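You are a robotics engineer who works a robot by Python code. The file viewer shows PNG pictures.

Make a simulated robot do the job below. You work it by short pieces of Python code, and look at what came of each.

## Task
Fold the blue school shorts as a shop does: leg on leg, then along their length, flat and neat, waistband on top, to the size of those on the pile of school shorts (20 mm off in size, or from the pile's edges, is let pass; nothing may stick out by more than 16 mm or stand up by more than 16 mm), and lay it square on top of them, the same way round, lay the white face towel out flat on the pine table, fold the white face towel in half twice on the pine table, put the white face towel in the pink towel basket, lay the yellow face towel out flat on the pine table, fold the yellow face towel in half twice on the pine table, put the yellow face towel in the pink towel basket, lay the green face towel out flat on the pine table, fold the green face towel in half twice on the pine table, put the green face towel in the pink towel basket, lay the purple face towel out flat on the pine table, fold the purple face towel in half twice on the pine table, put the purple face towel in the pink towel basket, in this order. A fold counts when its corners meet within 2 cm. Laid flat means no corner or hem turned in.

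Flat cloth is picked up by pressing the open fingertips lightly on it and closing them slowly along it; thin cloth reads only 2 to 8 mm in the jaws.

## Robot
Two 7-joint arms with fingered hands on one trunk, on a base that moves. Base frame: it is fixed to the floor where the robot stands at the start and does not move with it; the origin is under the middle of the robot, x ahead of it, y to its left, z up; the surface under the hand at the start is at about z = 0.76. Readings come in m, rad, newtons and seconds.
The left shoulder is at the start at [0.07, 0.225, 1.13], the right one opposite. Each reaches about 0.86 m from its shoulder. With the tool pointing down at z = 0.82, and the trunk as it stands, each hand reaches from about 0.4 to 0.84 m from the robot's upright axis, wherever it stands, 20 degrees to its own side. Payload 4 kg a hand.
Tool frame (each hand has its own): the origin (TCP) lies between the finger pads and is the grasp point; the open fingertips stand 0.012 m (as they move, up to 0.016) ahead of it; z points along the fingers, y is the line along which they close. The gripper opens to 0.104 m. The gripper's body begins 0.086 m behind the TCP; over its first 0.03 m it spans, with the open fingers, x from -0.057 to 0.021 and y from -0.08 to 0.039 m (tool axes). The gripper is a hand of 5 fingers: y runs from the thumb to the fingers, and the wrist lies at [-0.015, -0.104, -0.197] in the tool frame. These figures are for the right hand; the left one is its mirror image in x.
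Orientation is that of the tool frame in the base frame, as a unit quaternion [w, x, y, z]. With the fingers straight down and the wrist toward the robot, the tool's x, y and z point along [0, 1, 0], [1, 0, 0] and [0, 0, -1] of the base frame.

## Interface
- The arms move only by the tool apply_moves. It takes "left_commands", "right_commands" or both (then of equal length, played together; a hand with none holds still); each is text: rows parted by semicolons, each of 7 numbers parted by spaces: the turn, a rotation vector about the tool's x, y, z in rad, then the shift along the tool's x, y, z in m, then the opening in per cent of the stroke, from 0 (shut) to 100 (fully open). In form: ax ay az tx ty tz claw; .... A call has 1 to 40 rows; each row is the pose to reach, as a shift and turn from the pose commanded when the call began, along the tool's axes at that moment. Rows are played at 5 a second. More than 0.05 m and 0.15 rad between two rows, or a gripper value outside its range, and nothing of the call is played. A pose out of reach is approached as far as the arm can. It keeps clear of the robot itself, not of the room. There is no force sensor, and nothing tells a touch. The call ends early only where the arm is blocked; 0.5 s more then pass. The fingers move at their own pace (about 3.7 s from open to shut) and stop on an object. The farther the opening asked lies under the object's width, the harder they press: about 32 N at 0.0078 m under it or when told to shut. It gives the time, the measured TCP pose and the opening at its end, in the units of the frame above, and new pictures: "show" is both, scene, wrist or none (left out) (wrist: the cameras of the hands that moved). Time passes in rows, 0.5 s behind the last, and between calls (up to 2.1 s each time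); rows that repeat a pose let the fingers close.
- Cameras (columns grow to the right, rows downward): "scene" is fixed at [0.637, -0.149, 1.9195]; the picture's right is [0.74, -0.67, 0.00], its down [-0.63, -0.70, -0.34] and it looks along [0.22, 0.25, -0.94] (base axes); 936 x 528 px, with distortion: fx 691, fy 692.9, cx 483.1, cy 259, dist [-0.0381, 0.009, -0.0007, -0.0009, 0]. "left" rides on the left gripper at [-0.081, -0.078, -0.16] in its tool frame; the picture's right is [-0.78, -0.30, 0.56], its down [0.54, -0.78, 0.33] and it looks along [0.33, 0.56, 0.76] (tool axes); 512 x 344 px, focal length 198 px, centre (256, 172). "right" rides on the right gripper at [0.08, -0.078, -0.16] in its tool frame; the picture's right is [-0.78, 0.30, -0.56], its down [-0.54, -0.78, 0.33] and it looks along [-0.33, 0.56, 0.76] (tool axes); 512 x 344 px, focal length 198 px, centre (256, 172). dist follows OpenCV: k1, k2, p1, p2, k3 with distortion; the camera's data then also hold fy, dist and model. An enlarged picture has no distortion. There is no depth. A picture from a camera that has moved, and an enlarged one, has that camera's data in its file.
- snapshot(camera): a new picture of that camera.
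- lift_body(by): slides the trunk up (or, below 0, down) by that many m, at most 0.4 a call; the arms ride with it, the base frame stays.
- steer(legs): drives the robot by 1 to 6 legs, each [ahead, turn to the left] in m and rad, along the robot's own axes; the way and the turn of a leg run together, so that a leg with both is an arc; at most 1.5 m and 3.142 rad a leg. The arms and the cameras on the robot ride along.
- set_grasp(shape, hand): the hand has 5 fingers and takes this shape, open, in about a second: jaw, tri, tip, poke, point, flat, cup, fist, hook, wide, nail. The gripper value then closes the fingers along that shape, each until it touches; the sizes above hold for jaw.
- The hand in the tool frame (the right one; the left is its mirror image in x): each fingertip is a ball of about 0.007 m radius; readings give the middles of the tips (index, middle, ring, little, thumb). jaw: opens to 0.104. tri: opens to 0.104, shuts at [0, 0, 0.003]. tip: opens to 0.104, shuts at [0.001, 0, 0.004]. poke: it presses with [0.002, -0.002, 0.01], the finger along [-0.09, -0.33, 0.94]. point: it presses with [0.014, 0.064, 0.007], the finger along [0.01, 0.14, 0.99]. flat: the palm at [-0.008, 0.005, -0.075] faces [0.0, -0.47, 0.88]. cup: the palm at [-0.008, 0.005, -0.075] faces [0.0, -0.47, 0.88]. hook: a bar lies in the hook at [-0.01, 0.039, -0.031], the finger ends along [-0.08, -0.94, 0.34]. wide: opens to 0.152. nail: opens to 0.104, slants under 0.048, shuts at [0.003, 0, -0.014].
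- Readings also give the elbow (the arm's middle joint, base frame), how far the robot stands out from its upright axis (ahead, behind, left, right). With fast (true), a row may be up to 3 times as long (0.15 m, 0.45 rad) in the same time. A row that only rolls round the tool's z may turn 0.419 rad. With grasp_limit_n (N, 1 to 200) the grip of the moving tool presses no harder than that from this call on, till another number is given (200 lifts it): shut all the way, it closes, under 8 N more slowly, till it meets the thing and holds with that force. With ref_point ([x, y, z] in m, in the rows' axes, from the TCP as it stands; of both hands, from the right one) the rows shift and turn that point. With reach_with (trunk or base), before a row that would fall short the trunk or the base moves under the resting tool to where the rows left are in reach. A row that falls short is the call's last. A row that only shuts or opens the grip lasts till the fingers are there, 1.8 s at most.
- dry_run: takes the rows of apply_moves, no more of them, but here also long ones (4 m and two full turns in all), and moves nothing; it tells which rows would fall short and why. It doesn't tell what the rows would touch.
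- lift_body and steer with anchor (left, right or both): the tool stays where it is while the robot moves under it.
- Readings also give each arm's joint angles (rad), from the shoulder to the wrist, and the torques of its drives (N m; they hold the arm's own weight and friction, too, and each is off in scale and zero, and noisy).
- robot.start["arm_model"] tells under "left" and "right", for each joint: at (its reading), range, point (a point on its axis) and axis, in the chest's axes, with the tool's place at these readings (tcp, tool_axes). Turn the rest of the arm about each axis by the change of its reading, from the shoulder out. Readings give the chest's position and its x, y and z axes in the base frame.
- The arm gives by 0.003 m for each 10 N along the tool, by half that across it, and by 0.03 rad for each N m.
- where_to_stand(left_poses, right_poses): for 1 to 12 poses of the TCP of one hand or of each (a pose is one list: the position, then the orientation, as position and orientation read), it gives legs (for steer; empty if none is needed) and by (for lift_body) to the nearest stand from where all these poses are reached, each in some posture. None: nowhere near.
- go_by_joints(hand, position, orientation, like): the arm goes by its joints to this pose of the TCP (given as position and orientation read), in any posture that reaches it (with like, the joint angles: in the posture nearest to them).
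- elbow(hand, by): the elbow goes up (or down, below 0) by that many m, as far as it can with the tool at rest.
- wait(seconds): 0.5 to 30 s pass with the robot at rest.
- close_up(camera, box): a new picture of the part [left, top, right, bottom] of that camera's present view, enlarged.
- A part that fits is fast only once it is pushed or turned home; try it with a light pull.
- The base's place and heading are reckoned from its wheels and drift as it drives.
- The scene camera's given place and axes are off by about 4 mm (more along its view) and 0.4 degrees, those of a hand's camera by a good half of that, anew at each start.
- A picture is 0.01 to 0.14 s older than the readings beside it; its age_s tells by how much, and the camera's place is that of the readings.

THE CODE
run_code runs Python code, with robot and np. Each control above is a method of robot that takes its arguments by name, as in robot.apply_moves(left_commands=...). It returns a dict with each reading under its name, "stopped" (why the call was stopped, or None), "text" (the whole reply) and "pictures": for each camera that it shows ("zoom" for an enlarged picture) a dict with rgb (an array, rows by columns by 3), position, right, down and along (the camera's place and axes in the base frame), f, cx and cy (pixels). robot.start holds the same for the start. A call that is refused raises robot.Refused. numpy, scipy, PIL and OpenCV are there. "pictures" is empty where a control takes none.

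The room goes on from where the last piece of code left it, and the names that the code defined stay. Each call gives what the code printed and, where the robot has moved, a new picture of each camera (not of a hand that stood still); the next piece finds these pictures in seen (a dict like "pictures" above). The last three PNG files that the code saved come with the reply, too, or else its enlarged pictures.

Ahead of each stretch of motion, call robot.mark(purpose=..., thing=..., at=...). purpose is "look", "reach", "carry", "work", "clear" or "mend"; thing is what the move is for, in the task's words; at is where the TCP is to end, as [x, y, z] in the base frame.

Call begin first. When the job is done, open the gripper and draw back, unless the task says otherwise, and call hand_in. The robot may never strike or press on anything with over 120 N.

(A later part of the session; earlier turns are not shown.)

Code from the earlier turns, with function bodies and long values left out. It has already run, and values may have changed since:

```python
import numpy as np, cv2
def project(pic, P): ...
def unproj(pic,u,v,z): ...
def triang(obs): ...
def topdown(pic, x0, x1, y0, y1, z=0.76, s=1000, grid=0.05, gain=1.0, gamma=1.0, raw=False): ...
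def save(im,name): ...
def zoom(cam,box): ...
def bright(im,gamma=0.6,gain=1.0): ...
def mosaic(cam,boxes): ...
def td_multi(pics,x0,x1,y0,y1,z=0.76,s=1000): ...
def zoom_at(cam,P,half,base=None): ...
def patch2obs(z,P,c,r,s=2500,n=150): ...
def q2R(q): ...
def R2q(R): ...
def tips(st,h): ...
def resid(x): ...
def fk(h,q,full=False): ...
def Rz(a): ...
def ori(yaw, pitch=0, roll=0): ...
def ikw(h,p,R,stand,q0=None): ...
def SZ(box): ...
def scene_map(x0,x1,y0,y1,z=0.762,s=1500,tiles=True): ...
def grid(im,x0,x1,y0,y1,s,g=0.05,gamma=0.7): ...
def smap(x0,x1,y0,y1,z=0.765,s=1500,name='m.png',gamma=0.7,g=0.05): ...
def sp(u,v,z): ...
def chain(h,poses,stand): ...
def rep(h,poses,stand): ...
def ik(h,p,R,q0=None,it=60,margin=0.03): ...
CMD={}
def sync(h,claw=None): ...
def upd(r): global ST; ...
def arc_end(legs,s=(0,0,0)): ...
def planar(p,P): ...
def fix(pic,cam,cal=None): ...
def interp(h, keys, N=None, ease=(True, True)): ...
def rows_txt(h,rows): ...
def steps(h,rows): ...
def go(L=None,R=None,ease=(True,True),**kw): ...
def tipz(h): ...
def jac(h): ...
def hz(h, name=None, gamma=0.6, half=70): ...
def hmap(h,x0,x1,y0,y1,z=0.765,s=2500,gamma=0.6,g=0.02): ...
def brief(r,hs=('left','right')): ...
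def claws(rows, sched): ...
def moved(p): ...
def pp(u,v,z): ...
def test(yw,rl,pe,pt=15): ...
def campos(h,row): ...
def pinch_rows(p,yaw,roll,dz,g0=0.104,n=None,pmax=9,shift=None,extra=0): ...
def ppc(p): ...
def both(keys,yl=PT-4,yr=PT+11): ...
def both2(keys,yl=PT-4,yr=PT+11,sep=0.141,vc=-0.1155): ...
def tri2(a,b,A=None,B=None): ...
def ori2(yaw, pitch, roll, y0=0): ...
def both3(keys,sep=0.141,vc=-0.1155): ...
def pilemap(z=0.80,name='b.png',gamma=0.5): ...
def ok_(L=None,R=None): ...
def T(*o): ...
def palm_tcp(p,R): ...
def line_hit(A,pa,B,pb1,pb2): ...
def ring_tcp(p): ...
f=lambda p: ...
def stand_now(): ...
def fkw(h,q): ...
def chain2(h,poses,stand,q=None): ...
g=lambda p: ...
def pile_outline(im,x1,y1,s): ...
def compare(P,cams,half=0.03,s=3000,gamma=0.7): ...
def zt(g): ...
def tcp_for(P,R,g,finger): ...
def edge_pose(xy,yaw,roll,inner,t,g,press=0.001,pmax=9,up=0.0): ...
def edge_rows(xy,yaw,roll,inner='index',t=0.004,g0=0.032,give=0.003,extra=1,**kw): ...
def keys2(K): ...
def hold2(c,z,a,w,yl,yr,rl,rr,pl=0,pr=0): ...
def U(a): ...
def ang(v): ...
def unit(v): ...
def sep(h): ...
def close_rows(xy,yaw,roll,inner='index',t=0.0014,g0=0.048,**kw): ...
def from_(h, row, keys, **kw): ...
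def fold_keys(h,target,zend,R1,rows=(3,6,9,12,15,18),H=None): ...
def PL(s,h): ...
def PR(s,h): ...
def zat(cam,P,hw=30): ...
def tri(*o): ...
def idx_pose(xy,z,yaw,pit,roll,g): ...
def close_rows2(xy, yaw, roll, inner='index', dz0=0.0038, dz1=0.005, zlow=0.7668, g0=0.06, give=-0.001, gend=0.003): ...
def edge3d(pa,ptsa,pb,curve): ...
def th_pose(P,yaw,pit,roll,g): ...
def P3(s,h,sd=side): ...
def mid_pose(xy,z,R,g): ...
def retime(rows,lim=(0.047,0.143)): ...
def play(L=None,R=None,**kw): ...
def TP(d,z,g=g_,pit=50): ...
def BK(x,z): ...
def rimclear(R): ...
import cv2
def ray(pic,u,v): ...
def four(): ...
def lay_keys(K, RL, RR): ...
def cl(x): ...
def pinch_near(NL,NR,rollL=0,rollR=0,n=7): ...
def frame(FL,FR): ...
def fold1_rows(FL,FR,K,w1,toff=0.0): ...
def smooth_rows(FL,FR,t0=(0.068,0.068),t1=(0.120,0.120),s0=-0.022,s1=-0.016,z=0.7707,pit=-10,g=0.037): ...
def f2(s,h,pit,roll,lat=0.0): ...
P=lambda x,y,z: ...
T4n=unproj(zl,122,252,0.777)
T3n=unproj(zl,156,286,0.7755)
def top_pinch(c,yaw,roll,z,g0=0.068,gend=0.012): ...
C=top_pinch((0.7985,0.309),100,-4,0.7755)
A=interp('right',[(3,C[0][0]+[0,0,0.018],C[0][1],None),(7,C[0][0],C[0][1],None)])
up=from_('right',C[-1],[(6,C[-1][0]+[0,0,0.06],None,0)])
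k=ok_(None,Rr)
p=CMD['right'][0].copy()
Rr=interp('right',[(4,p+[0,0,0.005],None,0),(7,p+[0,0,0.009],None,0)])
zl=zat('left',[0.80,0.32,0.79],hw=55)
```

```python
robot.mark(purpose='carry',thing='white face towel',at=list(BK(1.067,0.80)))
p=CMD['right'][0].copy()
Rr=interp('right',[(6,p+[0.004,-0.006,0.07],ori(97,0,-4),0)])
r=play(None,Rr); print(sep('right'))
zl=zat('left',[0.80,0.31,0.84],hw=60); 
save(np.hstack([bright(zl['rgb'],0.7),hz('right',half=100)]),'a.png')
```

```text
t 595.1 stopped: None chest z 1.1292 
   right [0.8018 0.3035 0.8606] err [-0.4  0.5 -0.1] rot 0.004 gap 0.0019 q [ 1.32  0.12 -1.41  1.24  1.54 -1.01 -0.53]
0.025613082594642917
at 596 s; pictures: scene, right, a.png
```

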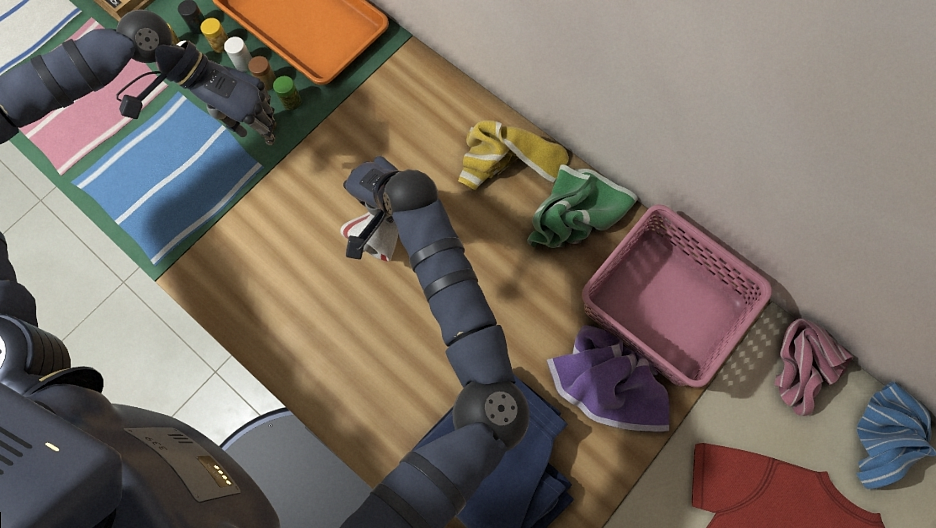

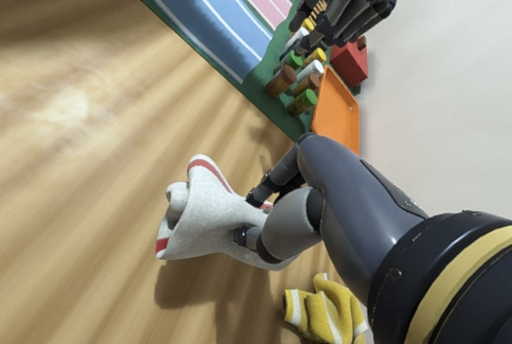

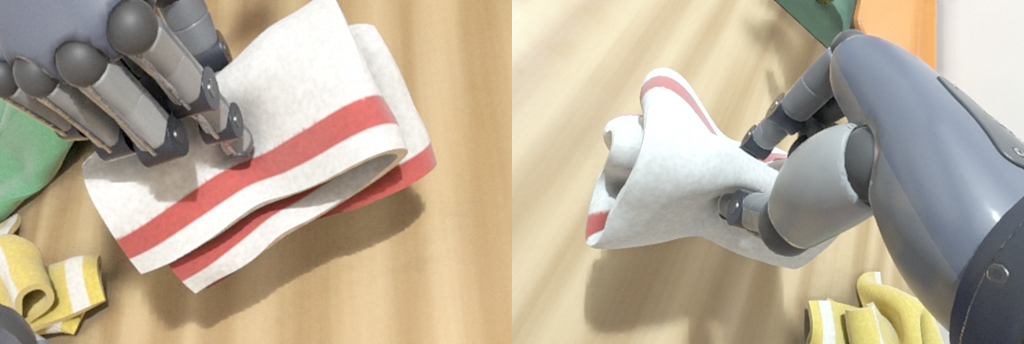

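```python
Rr=interp('right',[(5,(0.84,0.22,0.925),ori(80,2,-3),0),(12,(0.96,0.02,0.945),ori(38,4,0),0),(19,BK(1.064,0.93),ori(7,3,0),0)])
k=ok_(None,Rr); print(k)
if k=='ok':
    r=play(None,Rr); print(sep('right'))
    zl=zat('left',BK(1.064,0.92),hw=30); zs=zat('scene',BK(1.064,0.88),hw=80)
    save(np.hstack([bright(zl['rgb'],0.7),hz('right',half=100)]),'a.png'); save(zs['rgb'],'b.png')
```

```text
ok
t 599.8 stopped: None chest z 1.1284 
   right [ 1.0639 -0.1286  0.9294] err [-0.1 -0.2 -0.6] rot 0.005 gap 0.0000 q [ 1.44  0.73 -1.34  1.07  1.14 -1.    0.42]
0.025316200346813506
at 600 s; pictures: scene, right, a.png, b.png
```

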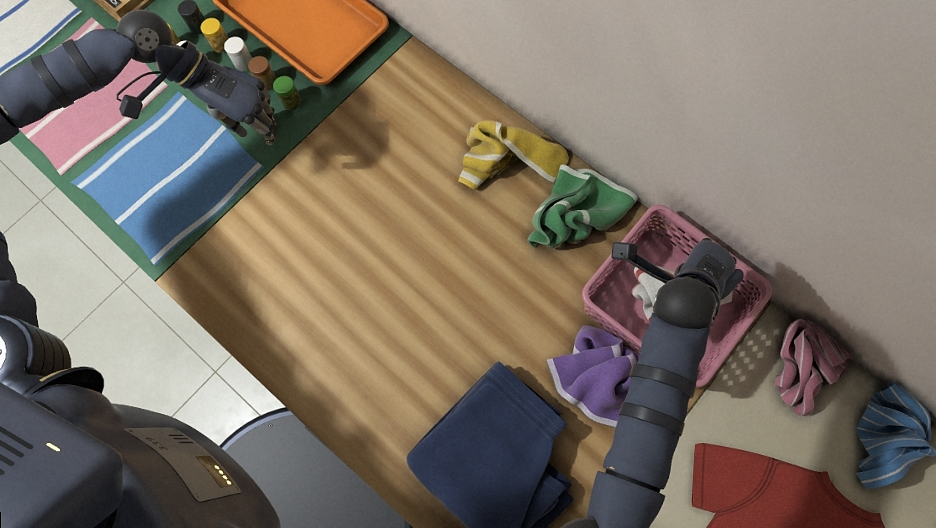

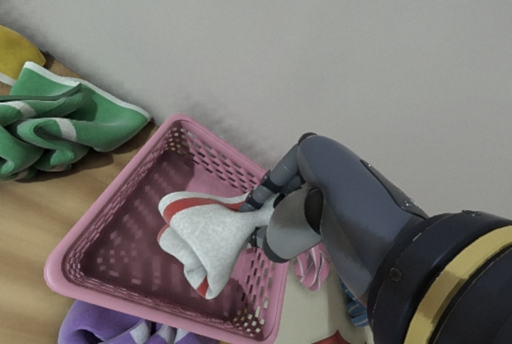

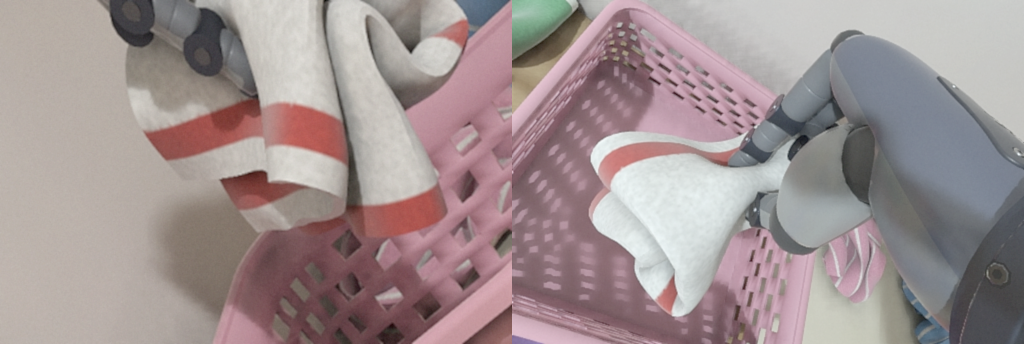

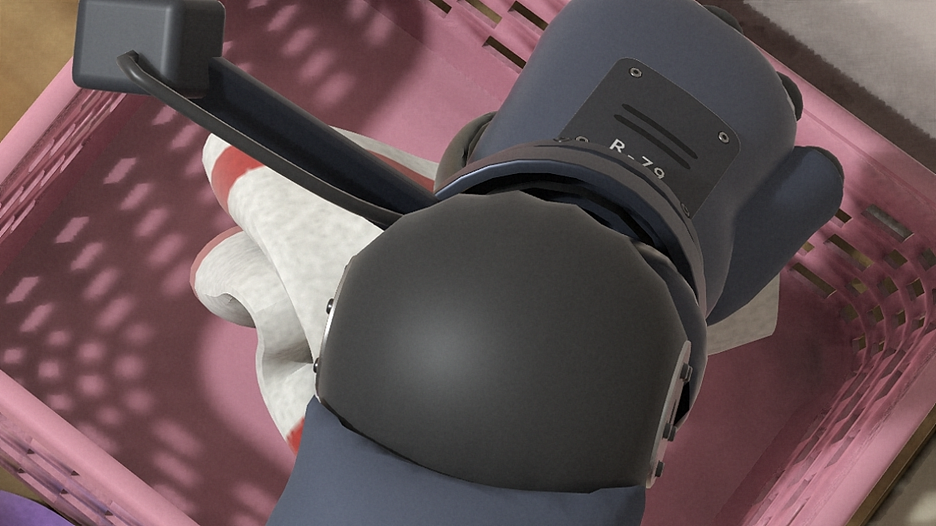

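```python
def side(cam,y,x0,x1,z0,z1,s=5000,P=None,hw=42,gamma=0.7):
    pic=zat(cam,P if P is not None else [(x0+x1)/2,y,(z0+z1)/2],hw=hw)
    X,Z=np.meshgrid(np.arange(x0,x1,1/s),np.arange(z1,z0,-1/s))
    uv=project(pic,np.stack([X,np.full_like(X,y),Z],-1)).astype(np.float32)
    im=cv2.remap(bright(pic['rgb'],gamma),uv[...,0],uv[...,1],cv2.INTER_CUBIC).copy()
    for x in np.arange(np.ceil(x0*50)/50,x1,0.02):
        c=int((x-x0)*s); cv2.line(im,(c,0),(c,im.shape[0]),(255,255,0),1); cv2.putText(im,'%.2f'%x,(c+2,12),0,0.4,(255,255,0),1)
    for z in np.arange(np.ceil(z0*50)/50,z1,0.02):
        c=int((z1-z)*s); cv2.line(im,(0,c),(im.shape[1],c),(0,255,255),1); cv2.putText(im,'%.2f'%z,(2,c-2),0,0.4,(0,255,255),1)
    return im
save(side('left',-0.068,0.98,1.15,0.85,0.99),'a.png'); tipz('right')
```

```text
right tips [[1.059, -0.1262, 0.9284], [1.0601, -0.1373, 0.9882], [1.0602, -0.1549, 0.9939], [1.0433, -0.146, 0.9276]]
at 600 s; pictures: a.png
```

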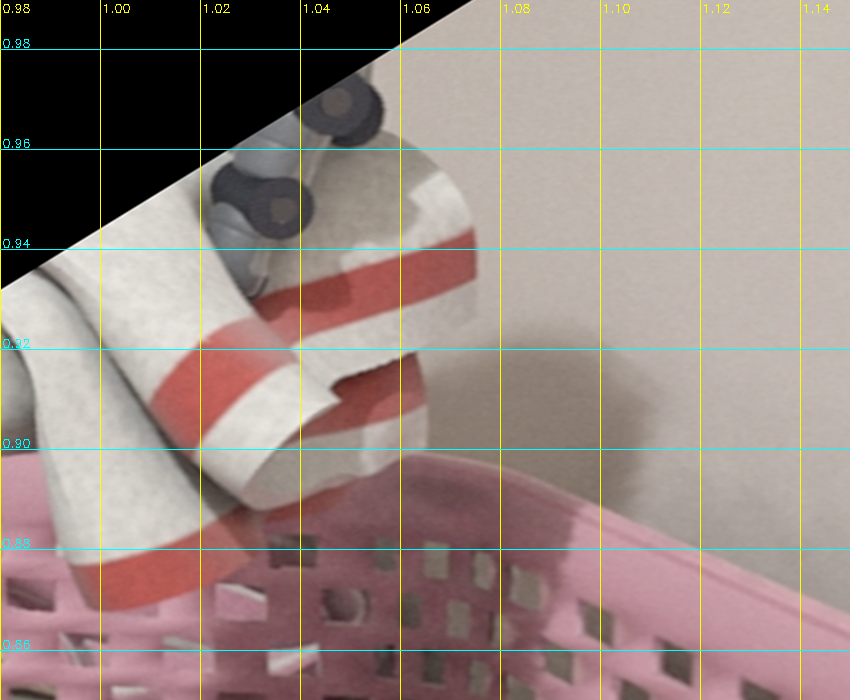

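```python
Rr=interp('right',[(5,BK(1.09,0.865),ori(7,16,0),0),(9,BK(1.092,0.822),ori(7,17,0),0),(13,BK(1.080,0.803),ori(7,9,0),0),(16,BK(1.070,0.793),ori(7,2,0),0)])
print(rimclear(Rr)); k=ok_(None,Rr); print(k)
if k=='ok':
    r=play(None,Rr); print(sep('right'))
    zs=zat('scene',BK(1.064,0.8),hw=80)
    save(np.hstack([hz('right',half=100)]),'a.png'); save(zs['rgb'],'b.png')
```

```text
[0.11  0.104 0.092 0.077 0.065 0.055 0.045 0.037 0.031 0.028 0.026 0.026 0.025 0.025 0.025 0.025]
ok
t 603.6 stopped: None chest z 1.1289 
   right [ 1.0698 -0.1276  0.7931] err [-0.2  0.   0.1] rot 0.004 gap 0.0000 q [ 1.24  0.63 -1.38  0.87  1.13 -0.75  0.39]
0.02457335955867655
at 604 s; pictures: scene, right, a.png, b.png
```

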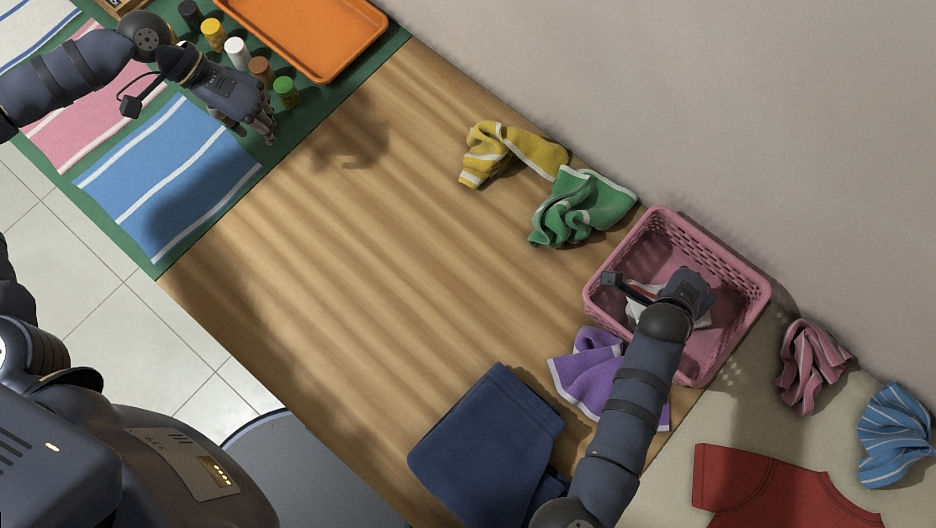

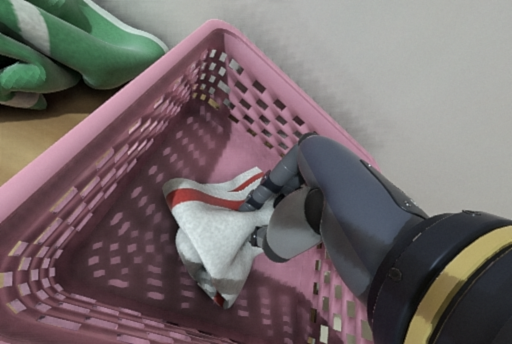

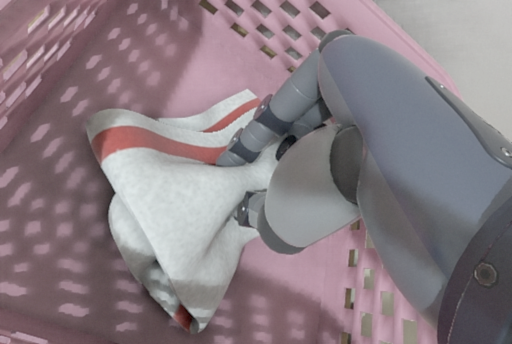

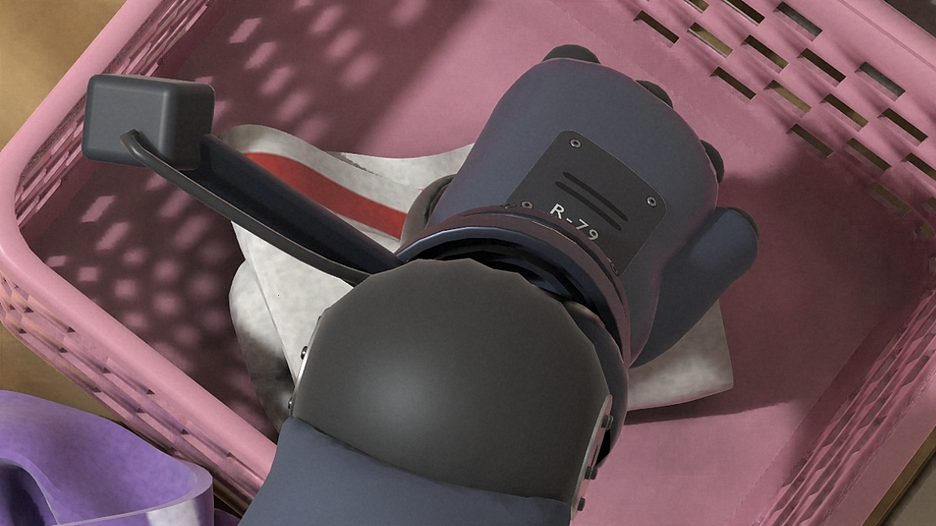

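```python
def spread_rows(c,yaw,zs,g1=0.074):
    R=ori(yaw,0,0); out=[]; n=int(np.ceil((g1-0.004)/0.0058))+1
    for i in range(1,n+1):
        g=min(g1,0.004+0.029*(0.2*i-0.05)); z=np.interp(g,[0.004,0.02,0.04,0.06],zs)
        out.append((*mid_pose(c,z,R,g),g1/0.104*100))
    return out
S=spread_rows(BK(1.070,0)[:2],7,[0.789,0.787,0.784,0.783])
up=from_('right',S[-1],[(4,S[-1][0]+[0,0,0.04],None,None),(10,(1.03,-0.15,0.93),ori(7,8,0),None)])
k=ok_(None,S+up); print(k, rimclear(S+up).min())
if k=='ok':
    robot.mark(purpose='clear',thing='white face towel',at=[1.03,-0.15,0.93])
    r=play(None,S+up)
    zs=zat('scene',BK(1.064,0.78),hw=70); zr=zat('right',BK(1.07,0.775),hw=80)
    save(bright(zr['rgb'],0.8),'a.png'); save(zs['rgb'],'b.png')
```

```text
ok 0.025
t 608.9 stopped: None chest z 1.1293 
   right [ 1.0293 -0.1499  0.9297] err [-0.7  0.1 -0.3] rot 0.008 gap 0.0730 q [ 1.41  0.92 -1.37  1.36  1.06 -0.94  0.59]
at 609 s; pictures: scene, right, a.png, b.png
```

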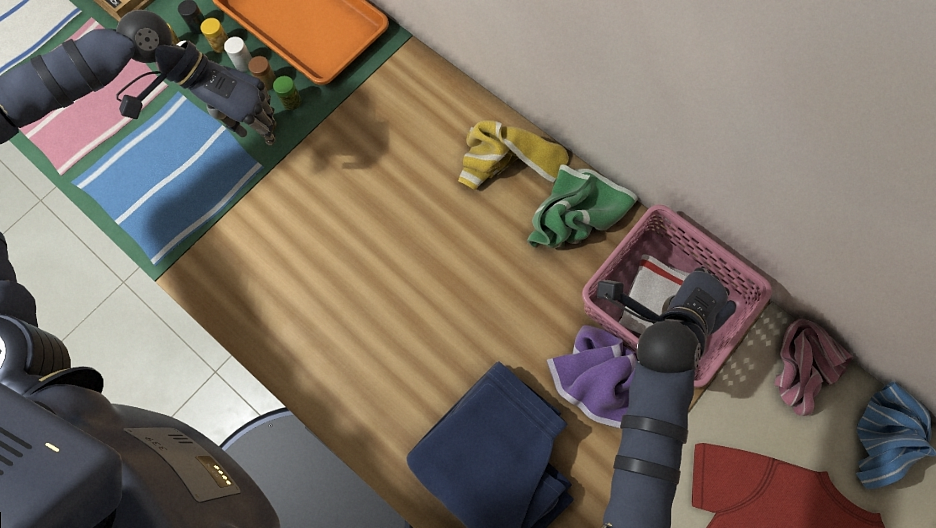

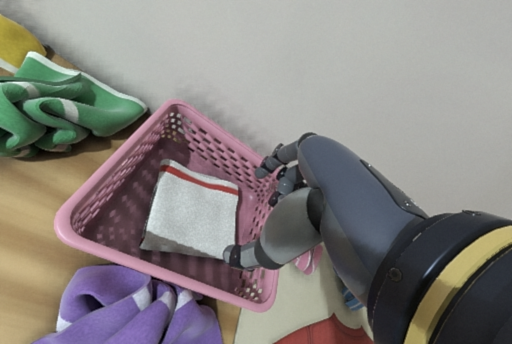

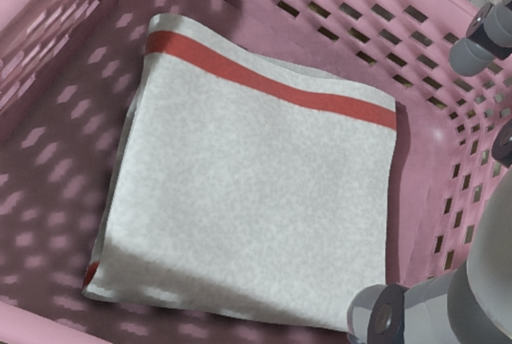

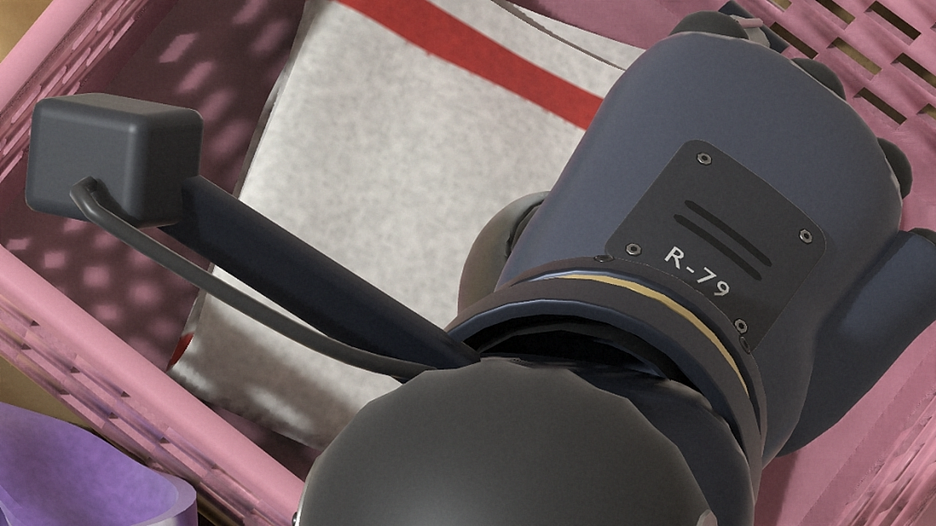

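```python
save(hmap('right',0.97,1.16,-0.23,-0.02,z=0.784,s=4000,gamma=0.8),'a.png')
z1=zat('right',[1.125,-0.17,0.78],hw=28); z2=zat('right',[1.09,-0.05,0.78],hw=28); z3=zat('left',[1.06,-0.1,0.79],hw=24)
save(np.hstack([bright(z1['rgb'],0.7),bright(z2['rgb'],0.6),bright(z3['rgb'],0.6)]),'b.png')
```

```text
at 609 s; pictures: a.png, b.png
```

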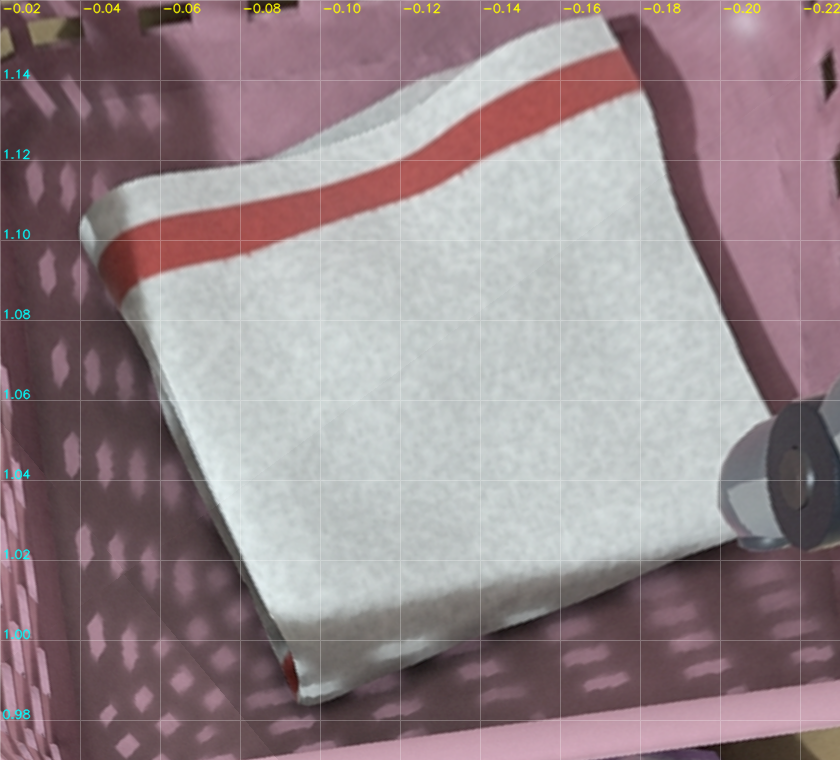

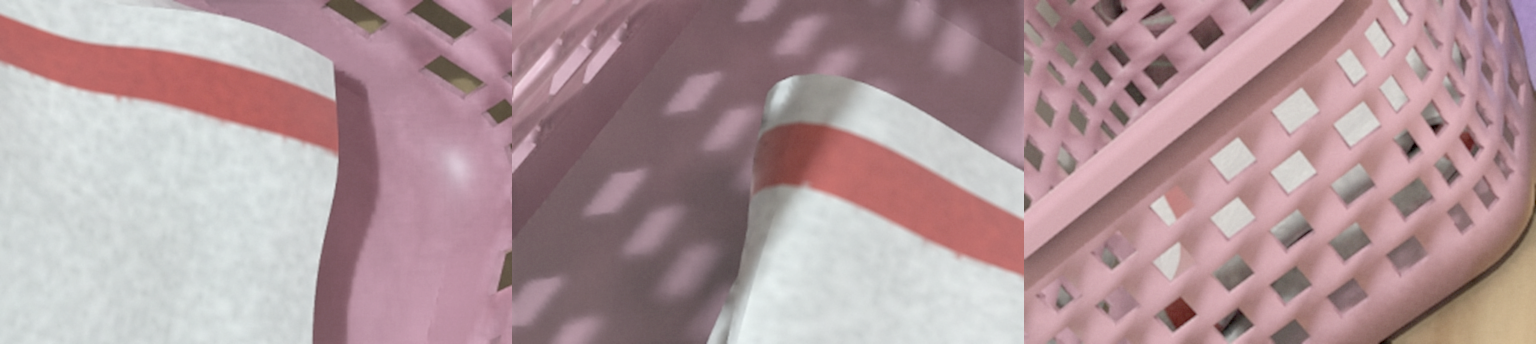

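```python
def cam_of(h,p,R):
    sg=1 if h=='right' else -1
    return dict(position=p+R@np.array([0.08*sg,-0.078,-0.16]),right=R@np.array([-0.78,0.30*sg,-0.56*sg]),down=R@np.array([-0.54*sg,-0.78,0.33]),along=R@np.array([-0.33*sg,0.56,0.76]),f=198,cx=256,cy=172)
def look_pose(h,campos_,yaw,pit,roll):
    R=ori(yaw,pit,roll); sg=1 if h=='right' else -1
    return np.array(campos_)-R@np.array([0.08*sg,-0.078,-0.16]),R
tgt=np.array([1.135,-0.178,0.772])
for cp in ((1.08,-0.37,1.03),(1.05,-0.37,1.03)):
  for yaw,pit,roll in ((20,0,30),(35,0,15),(45,10,10),(50,20,0),(30,10,25),(60,20,-10)):
    p,R=look_pose('right',cp,yaw,pit,roll); uv=project(cam_of('right',p,R),np.array([tgt]))[0]
    Rr=interp('right',[(10,p,R,None)])
    print(cp,yaw,pit,roll,p.round(3),uv.round(),ok_(None,Rr)[:60])
```

```text
(1.08, -0.37, 1.03) 20 0 30 [ 1.15  -0.333  0.851] [159. 174.] right hand would fall short: row 5.. (row 5: the arm is stre
(1.08, -0.37, 1.03) 35 0 15 [ 1.164 -0.355  0.855] [148. 132.] right hand would fall short: row 5.. (row 5: the arm is stre
(1.08, -0.37, 1.03) 45 10 10 [ 1.192 -0.334  0.874] [137. 153.] right hand would fall short: row 5.. (row 5: the arm is stre
(1.08, -0.37, 1.03) 50 20 0 [ 1.224 -0.323  0.906] [ 91. 166.] right hand would fall short: row 5.. (row 5: the arm is stre
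(1.08, -0.37, 1.03) 30 10 25 [ 1.176 -0.328  0.866] [143. 188.] right hand would fall short: row 5.. (row 5: the arm is stre
(1.08, -0.37, 1.03) 60 20 -10 [ 1.231 -0.309  0.922] [ 91. 150.] right hand would fall short: row 5.. (row 5: the arm is stre
(1.05, -0.37, 1.03) 20 0 30 [ 1.12  -0.333  0.851] [175. 162.] right hand would fall short: row 6.. (row 6: the arm is stre
(1.05, -0.37, 1.03) 35 0 15 [ 1.134 -0.355  0.855] [169. 126.] right hand would fall short: row 5.. (row 5: the arm is stre
(1.05, -0.37, 1.03) 45 10 10 [ 1.162 -0.334  0.874] [159. 151.] right hand would fall short: row 5.. (row 5: the arm is stre
(1.05, -0.37, 1.03) 50 20 0 [ 1.194 -0.323  0.906] [119. 166.] right hand would fall short: row 6.. (row 6: the arm is stre
(1.05, -0.37, 1.03) 30 10 25 [ 1.146 -0.328  0.866] [163. 178.] right hand would fall short: row 6.. (row 6: the arm is stre
(1.05, -0.37, 1.03) 60 20 -10 [ 1.201 -0.309  0.922] [118. 157.] right hand would fall short: row 6.. (row 6: the arm is stre
at 609 s; pictures: scene
```

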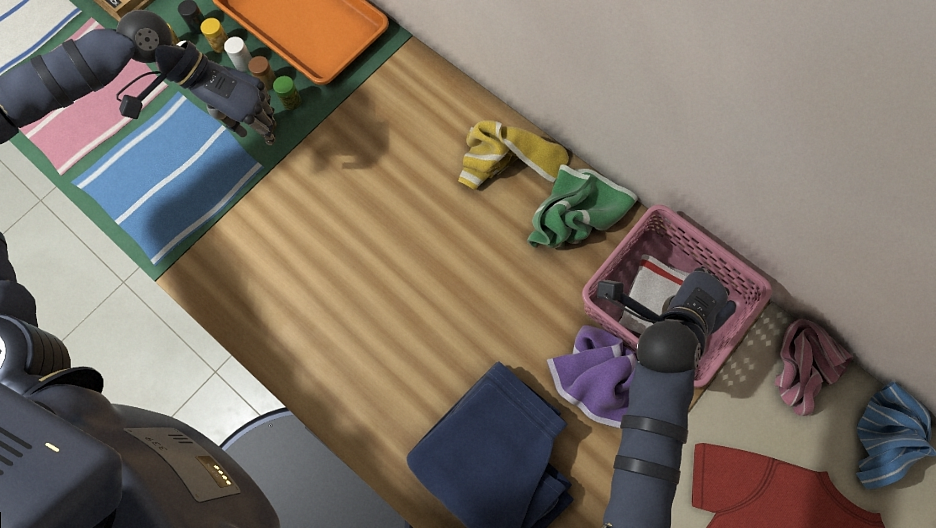

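```python
for z_ in (0.768,0.775,0.782): print('hem',unproj(z3,1180-1024,315,z_))
for z_ in (0.785,0.795,0.805): print('stripe',unproj(z3,1180-1024,205,z_))
for z_ in (0.77,0.78): print('mid stripe',unproj(z3,1468-1024,140,z_))
z4=zat('left',[1.09,-0.06,0.78],hw=16); save(cv2.resize(bright(z4['rgb'],0.5),None,fx=2,fy=2,interpolation=cv2.INTER_CUBIC),'a.png')
print(z4['position'])
```

```text
hem [ 1.1331 -0.1034  0.768 ]
hem [ 1.1208 -0.0875  0.775 ]
hem [ 1.1086 -0.0717  0.782 ]
stripe [ 1.1265 -0.1374  0.785 ]
stripe [ 1.1082 -0.1122  0.795 ]
stripe [ 1.0899 -0.087   0.805 ]
mid stripe [ 0.9934 -0.0937  0.77  ]
mid stripe [ 0.9806 -0.0713  0.78  ]
[0.6181 0.563  1.0628]
at 609 s; pictures: a.png
```

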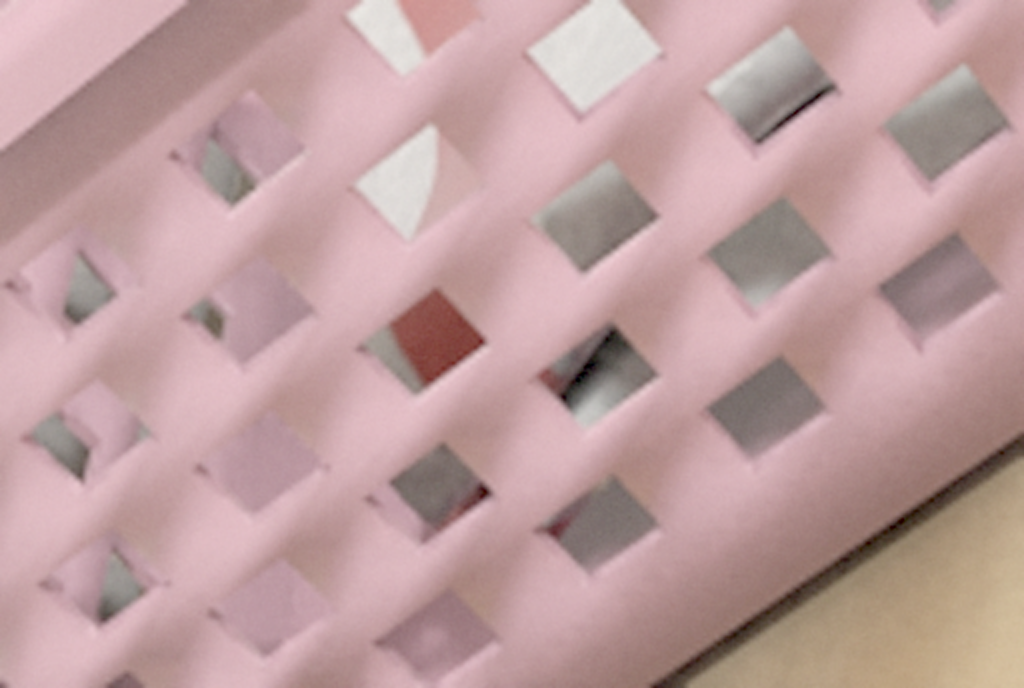

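```python
def on_vplane(pic,u,v,A,B,off=0):
    A=np.array(A);B=np.array(B); t=unit(B-A); n=np.array([-t[1],t[0]]); d=ray(pic,u,v); o=pic['position']
    k=((A+off*n-o[:2])@n)/(d[:2]@n); P=o+k*d; return round(float((P[:2]-A)@t),4),round(float(P[2]),4)
for nm,(u,v) in dict(top_stripe_outer=(405,355),top_margin=(370,350),top_stripe_inner=(548,378),hem_a=(470,505),hem_b=(562,522),hem_c=(440,480),floor=(400,505)).items():
    print(nm,[on_vplane(z4,u/2,v/2,(0.985,-0.097),(1.107,-0.042),o) for o in (0,-0.008,-0.016)])
```

```text
top_stripe_outer [(0.1201, 0.7932), (0.122, 0.7903), (0.124, 0.7874)]
top_margin [(0.1226, 0.7961), (0.1246, 0.7932), (0.1266, 0.7904)]
top_stripe_inner [(0.1098, 0.781), (0.1117, 0.778), (0.1135, 0.775)]
hem_a [(0.1261, 0.7768), (0.1281, 0.7737), (0.1301, 0.7707)]
hem_b [(0.1195, 0.7685), (0.1215, 0.7654), (0.1234, 0.7623)]
hem_c [(0.1267, 0.7809), (0.1287, 0.778), (0.1307, 0.775)]
floor [(0.132, 0.7819), (0.1341, 0.779), (0.1361, 0.776)]
at 609 s; pictures: none, as the robot has not moved
```

```python
tgt=np.array([1.14,-0.172,0.772])
for cp in ((1.04,-0.35,1.04),(1.02,-0.35,1.04),(1.0,-0.35,1.04)):
  for yaw,pit,roll in ((0,0,30),(-15,0,35),(10,0,20),(20,0,10),(30,5,0),(45,5,-10),(-30,0,45)):
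    p,R=look_pose('right',cp,yaw,pit,roll); uv=project(cam_of('right',p,R),np.array([tgt]))[0]
    w=p+R@np.array([-0.015,-0.104,-0.197]); dd=np.linalg.norm(w-[0.382,-0.118,1.129])
    if dd<0.675:
        Rr=interp('right',[(10,p,R,None)])
        print(cp,yaw,pit,roll,p.round(3),uv.round(),round(dd,3),ok_(None,Rr)[:70])
```

```text
(1.04, -0.35, 1.04) -30 0 45 [ 1.136 -0.34   0.87 ] [143. 273.] 0.673 right hand would fall short: row 8.. (row 8: the arm is stretched; sho
(1.02, -0.35, 1.04) -30 0 45 [ 1.116 -0.34   0.87 ] [145. 258.] 0.656 right hand would fall short: row 9.. (row 9: the arm is stretched; sho
(1.0, -0.35, 1.04) -15 0 35 [ 1.082 -0.345  0.863] [140. 194.] 0.662 right hand would fall short: row 9.. (row 9: the arm is stretched; sho
(1.0, -0.35, 1.04) -30 0 45 [ 1.096 -0.34   0.87 ] [147. 244.] 0.639 ok
at 609 s; pictures: scene
```

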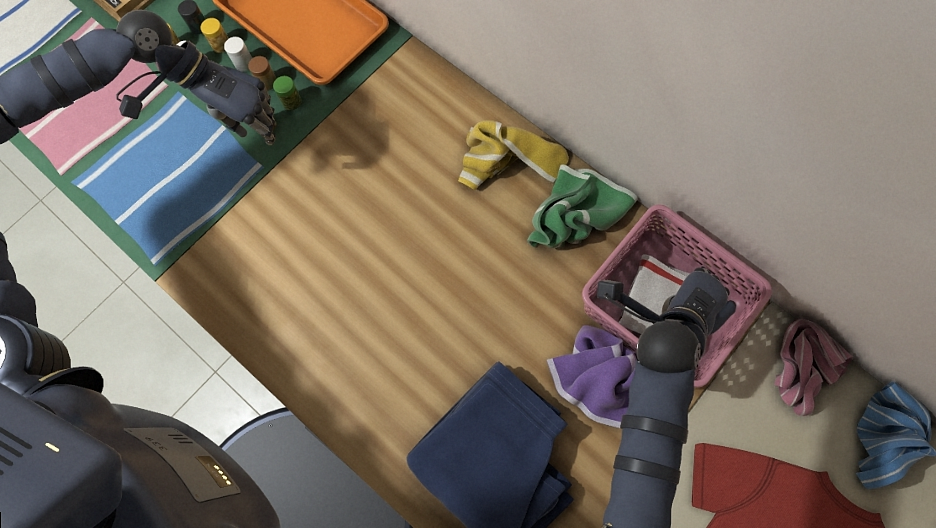

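```python
ZR_white=zat('right',BK(1.07,0.775),hw=80); ZR_w1=z1; ZR_w2=z2
ys=zat('scene',[1.05,0.27,0.78],hw=65); save(bright(ys['rgb'],0.85),'a.png')
yl=zat('left',[1.03,0.29,0.78],hw=42); yr=zat('right',[1.03,0.25,0.78],hw=50)
save(np.hstack([bright(yl['rgb'],0.6),bright(yr['rgb'],0.6)]),'b.png')
smap(0.93,1.2,0.0,0.40,z=0.775,s=2400,name='c.png',g=0.05)
```

```text
map: x=1.200-row/2400  y=0.400-col/2400
at 609 s; pictures: a.png, b.png, c.png
```

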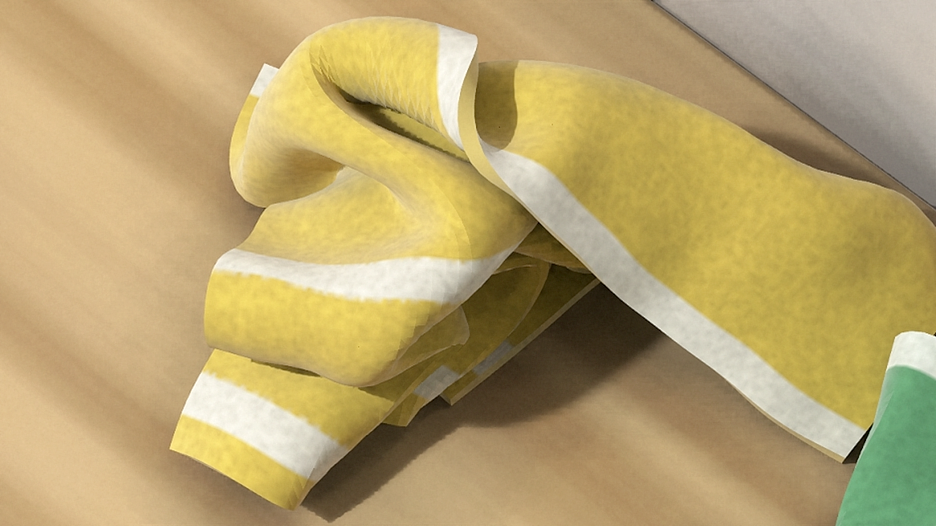

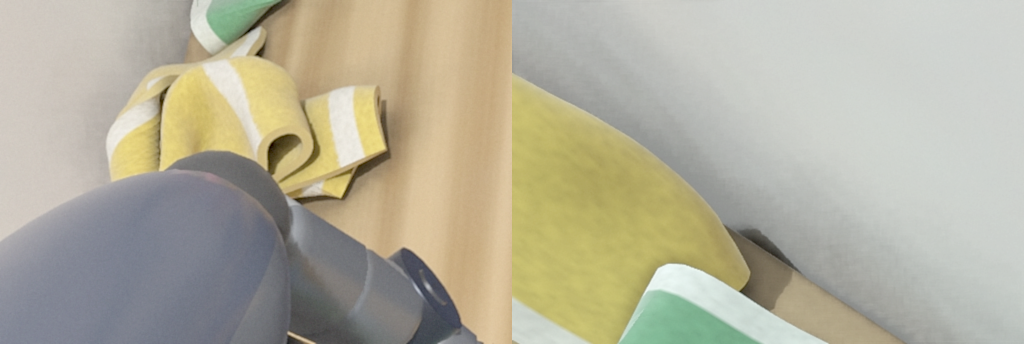

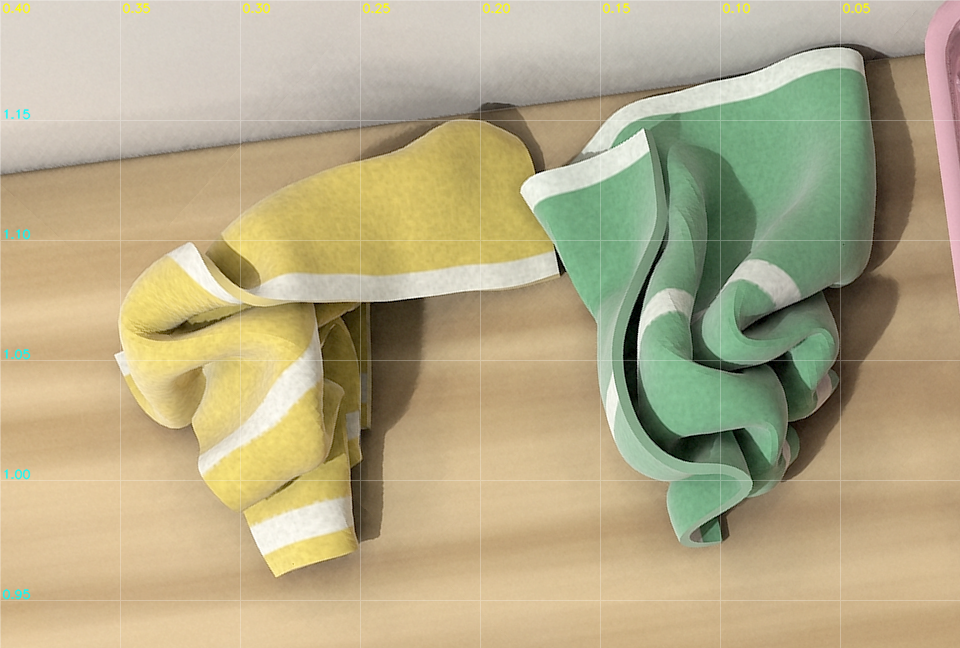

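```python
ys=zat('scene',[0.985,0.28,0.775],hw=30); yl=zat('left',[0.985,0.28,0.775],hw=20)
save(bright(ys['rgb'],0.85),'a.png'); save(cv2.resize(bright(yl['rgb'],0.6),None,fx=2,fy=2,interpolation=cv2.INTER_CUBIC),'b.png')
```

```text
at 609 s; pictures: a.png, b.png
```

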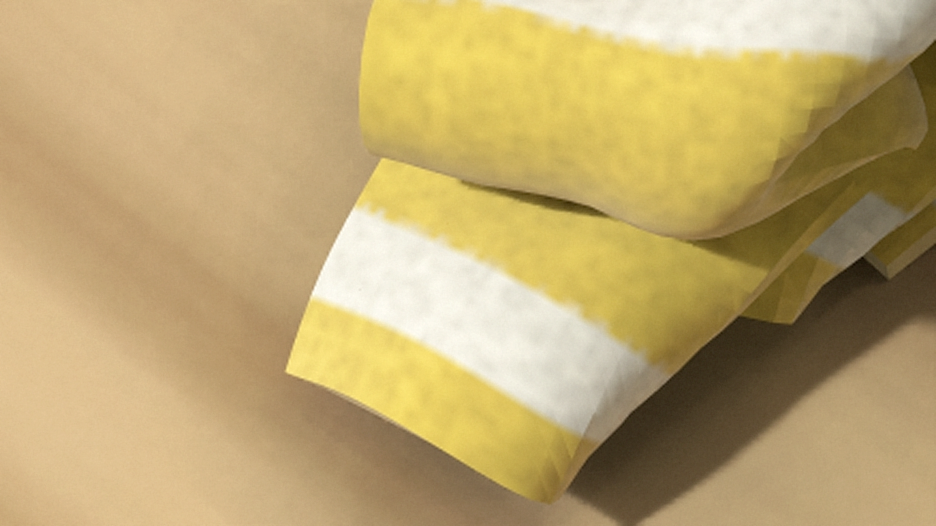

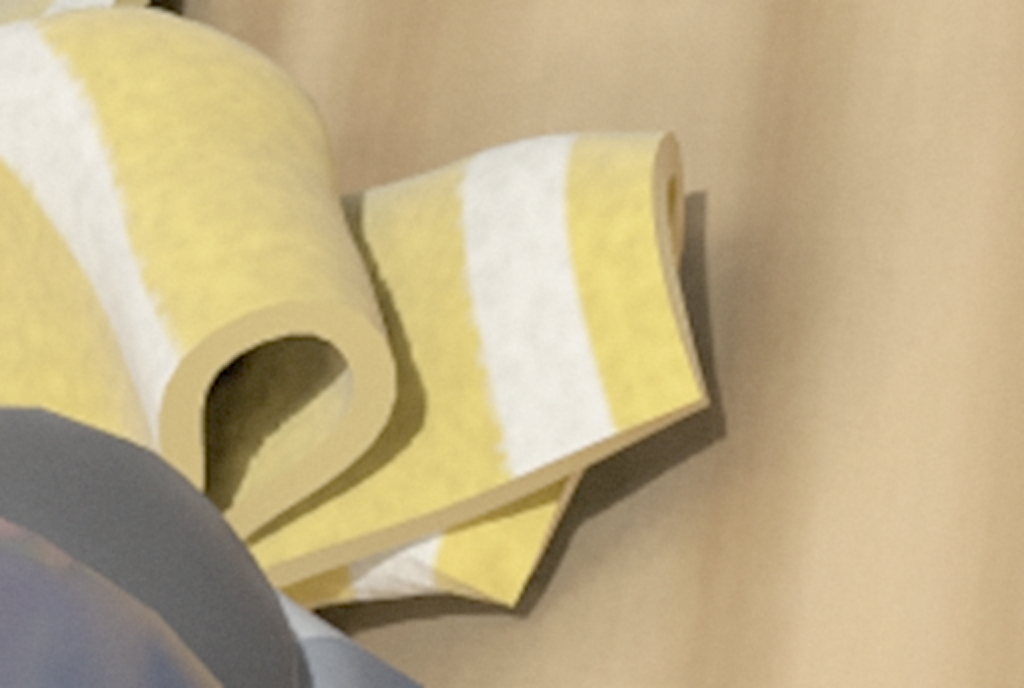

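```python
Cy,rc=tri((ys,286,372),(yl,706/2,397/2)); S1,r1=tri((ys,312,296),(yl,614/2,429/2)); S2,r2=tri((ys,357,206),(yl,511/2,475/2)); F,r3=tri((ys,553,500),(yl,668/2,135/2))
print(Cy,rc,S1,r1,S2,r2,F,r3)
print('lower fold',unproj(yl,514/2,606/2,0.766),unproj(yl,575/2,480/2,0.768))
print('roll',tri((ys,362,150),(yl,392/2,385/2)))
```

```text
[0.9615 0.2871 0.7693] 0.00032426538813320793 [0.9695 0.2912 0.7732] 0.000526879873368206 [0.9807 0.2956 0.7758] 0.0005078555673291419 [0.9736 0.2522 0.772 ] 0.0006731298913181655
lower fold [0.9879 0.3042 0.766 ] [0.9807 0.2917 0.768 ]
roll (array([0.9813, 0.2945, 0.7922]), np.float64(0.0009054946671002783))
at 609 s; pictures: none, as the robot has not moved
```

```python
cy_=np.array([0.977,0.273]); Ry=ori(-71,0,24)
pg,_=mid_pose(cy_,0.7683,Ry,0.052)
L=interp('left',[(7,(0.85,0.39,0.89),ori(-68,3,12),50),(14,pg+[-0.018,0,0.045],Ry,50)]); L=claws(L,{0:50})
Rr=interp('right',[(7,(0.88,-0.07,0.96),ori(45,8,-12),40),(14,(0.75,0.03,0.96),ori(85,3,-35),40)]); Rr=claws(Rr,{0:40})
k=ok_(L+from_('left',L[-1],[(5,pg,Ry,50)]),Rr); print(k)
if k=='ok':
    robot.mark(purpose='reach',thing='yellow face towel',at=list(pg))
    r=play(L,Rr,grasp_limit_n=12)
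    zs=zat('scene',BK(1.07,0.78),hw=60); save(bright(zs['rgb'],0.9),'a.png')
    save(hz('left',half=80),'b.png')
```

```text
ok
t 612.2 stopped: None chest z 1.1294 
   left [0.9576 0.2721 0.8153] err [-0.3 -0.5 -0.7] rot 0.004 gap 0.0505 q [ 1.43  0.42 -1.75  1.12  1.8  -0.58 -0.98]
   right [0.7499 0.0297 0.9596] err [-0.1 -0.3 -0.4] rot 0.003 gap 0.0420 q [ 1.43  1.12 -1.43  2.42  0.97 -0.9  -0.07]
at 612 s; pictures: scene, right, left, a.png, b.png
```

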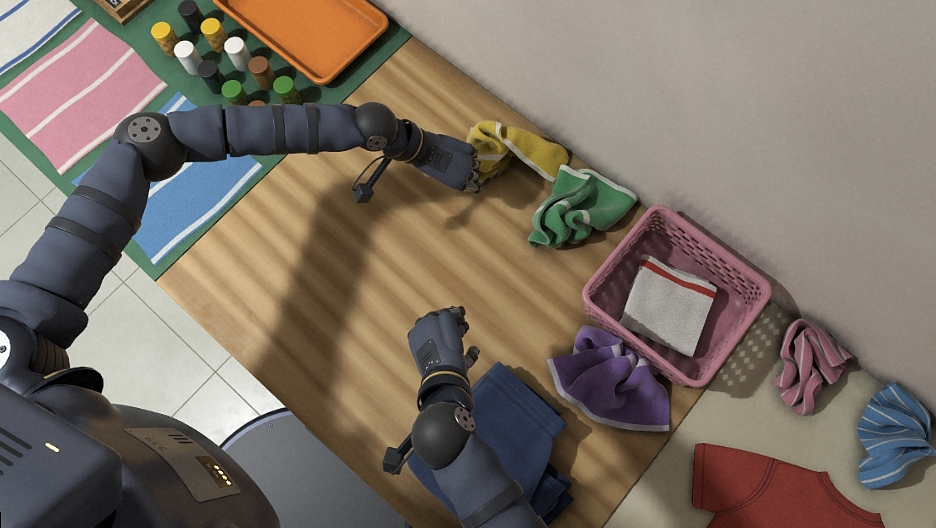

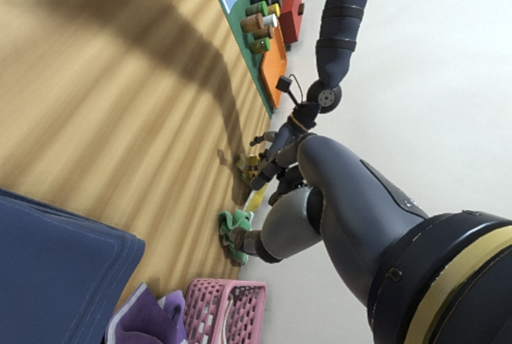

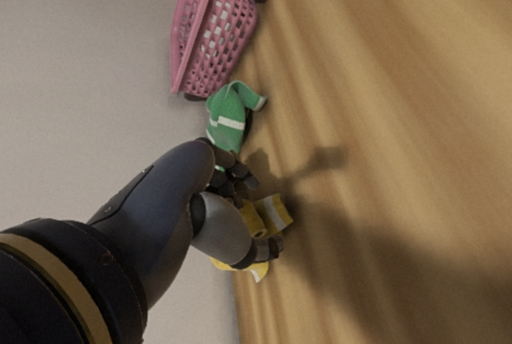

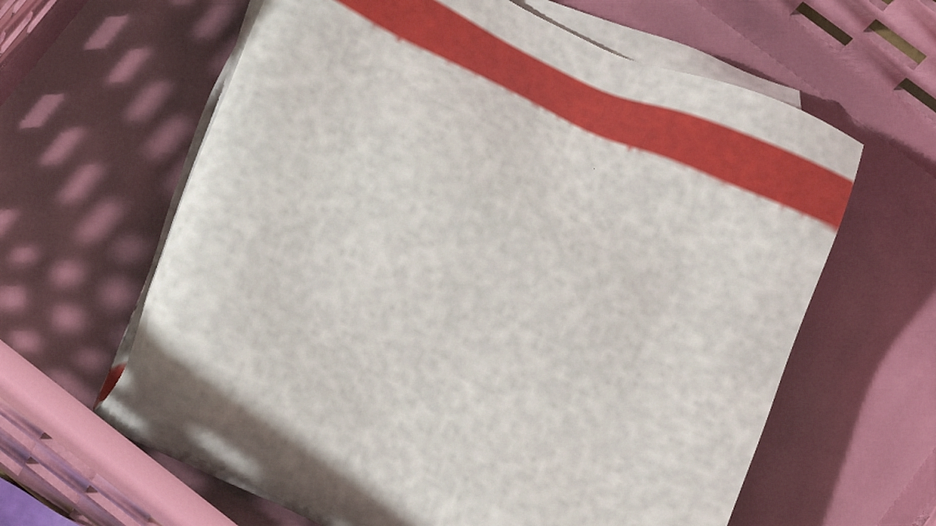

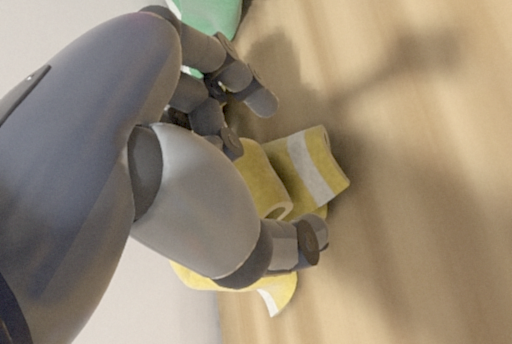

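```python
W4,rr_=tri((zs,862,146),(ZR_w1,333,62)); print(W4,rr_)
for dz in (0.003,0.006,0.009):
    W3=unproj(zs,799,91,W4[2]-dz); print(W3,np.linalg.norm((W3-W4)[:2]),np.linalg.norm(W3-W4))
z5=zat('scene',[1.145,-0.16,0.78],hw=22); save(bright(z5['rgb'],0.8),'a.png')
smap(0.96,1.18,-0.25,-0.01,z=0.782,s=3500,name='b.png',g=0.02,gamma=0.8)
```

```text
[ 1.1494 -0.1675  0.793 ] 0.0006711979277762551
[ 1.1505 -0.1493  0.79  ] 0.018303825455298676 0.018548046428075376
[ 1.1518 -0.1493  0.787 ] 0.0184542489127711 0.019405135993713487
[ 1.1532 -0.1492  0.784 ] 0.018705865669679373 0.02075835760488024
map: x=1.180-row/3500  y=-0.010-col/3500
at 612 s; pictures: a.png, b.png
```

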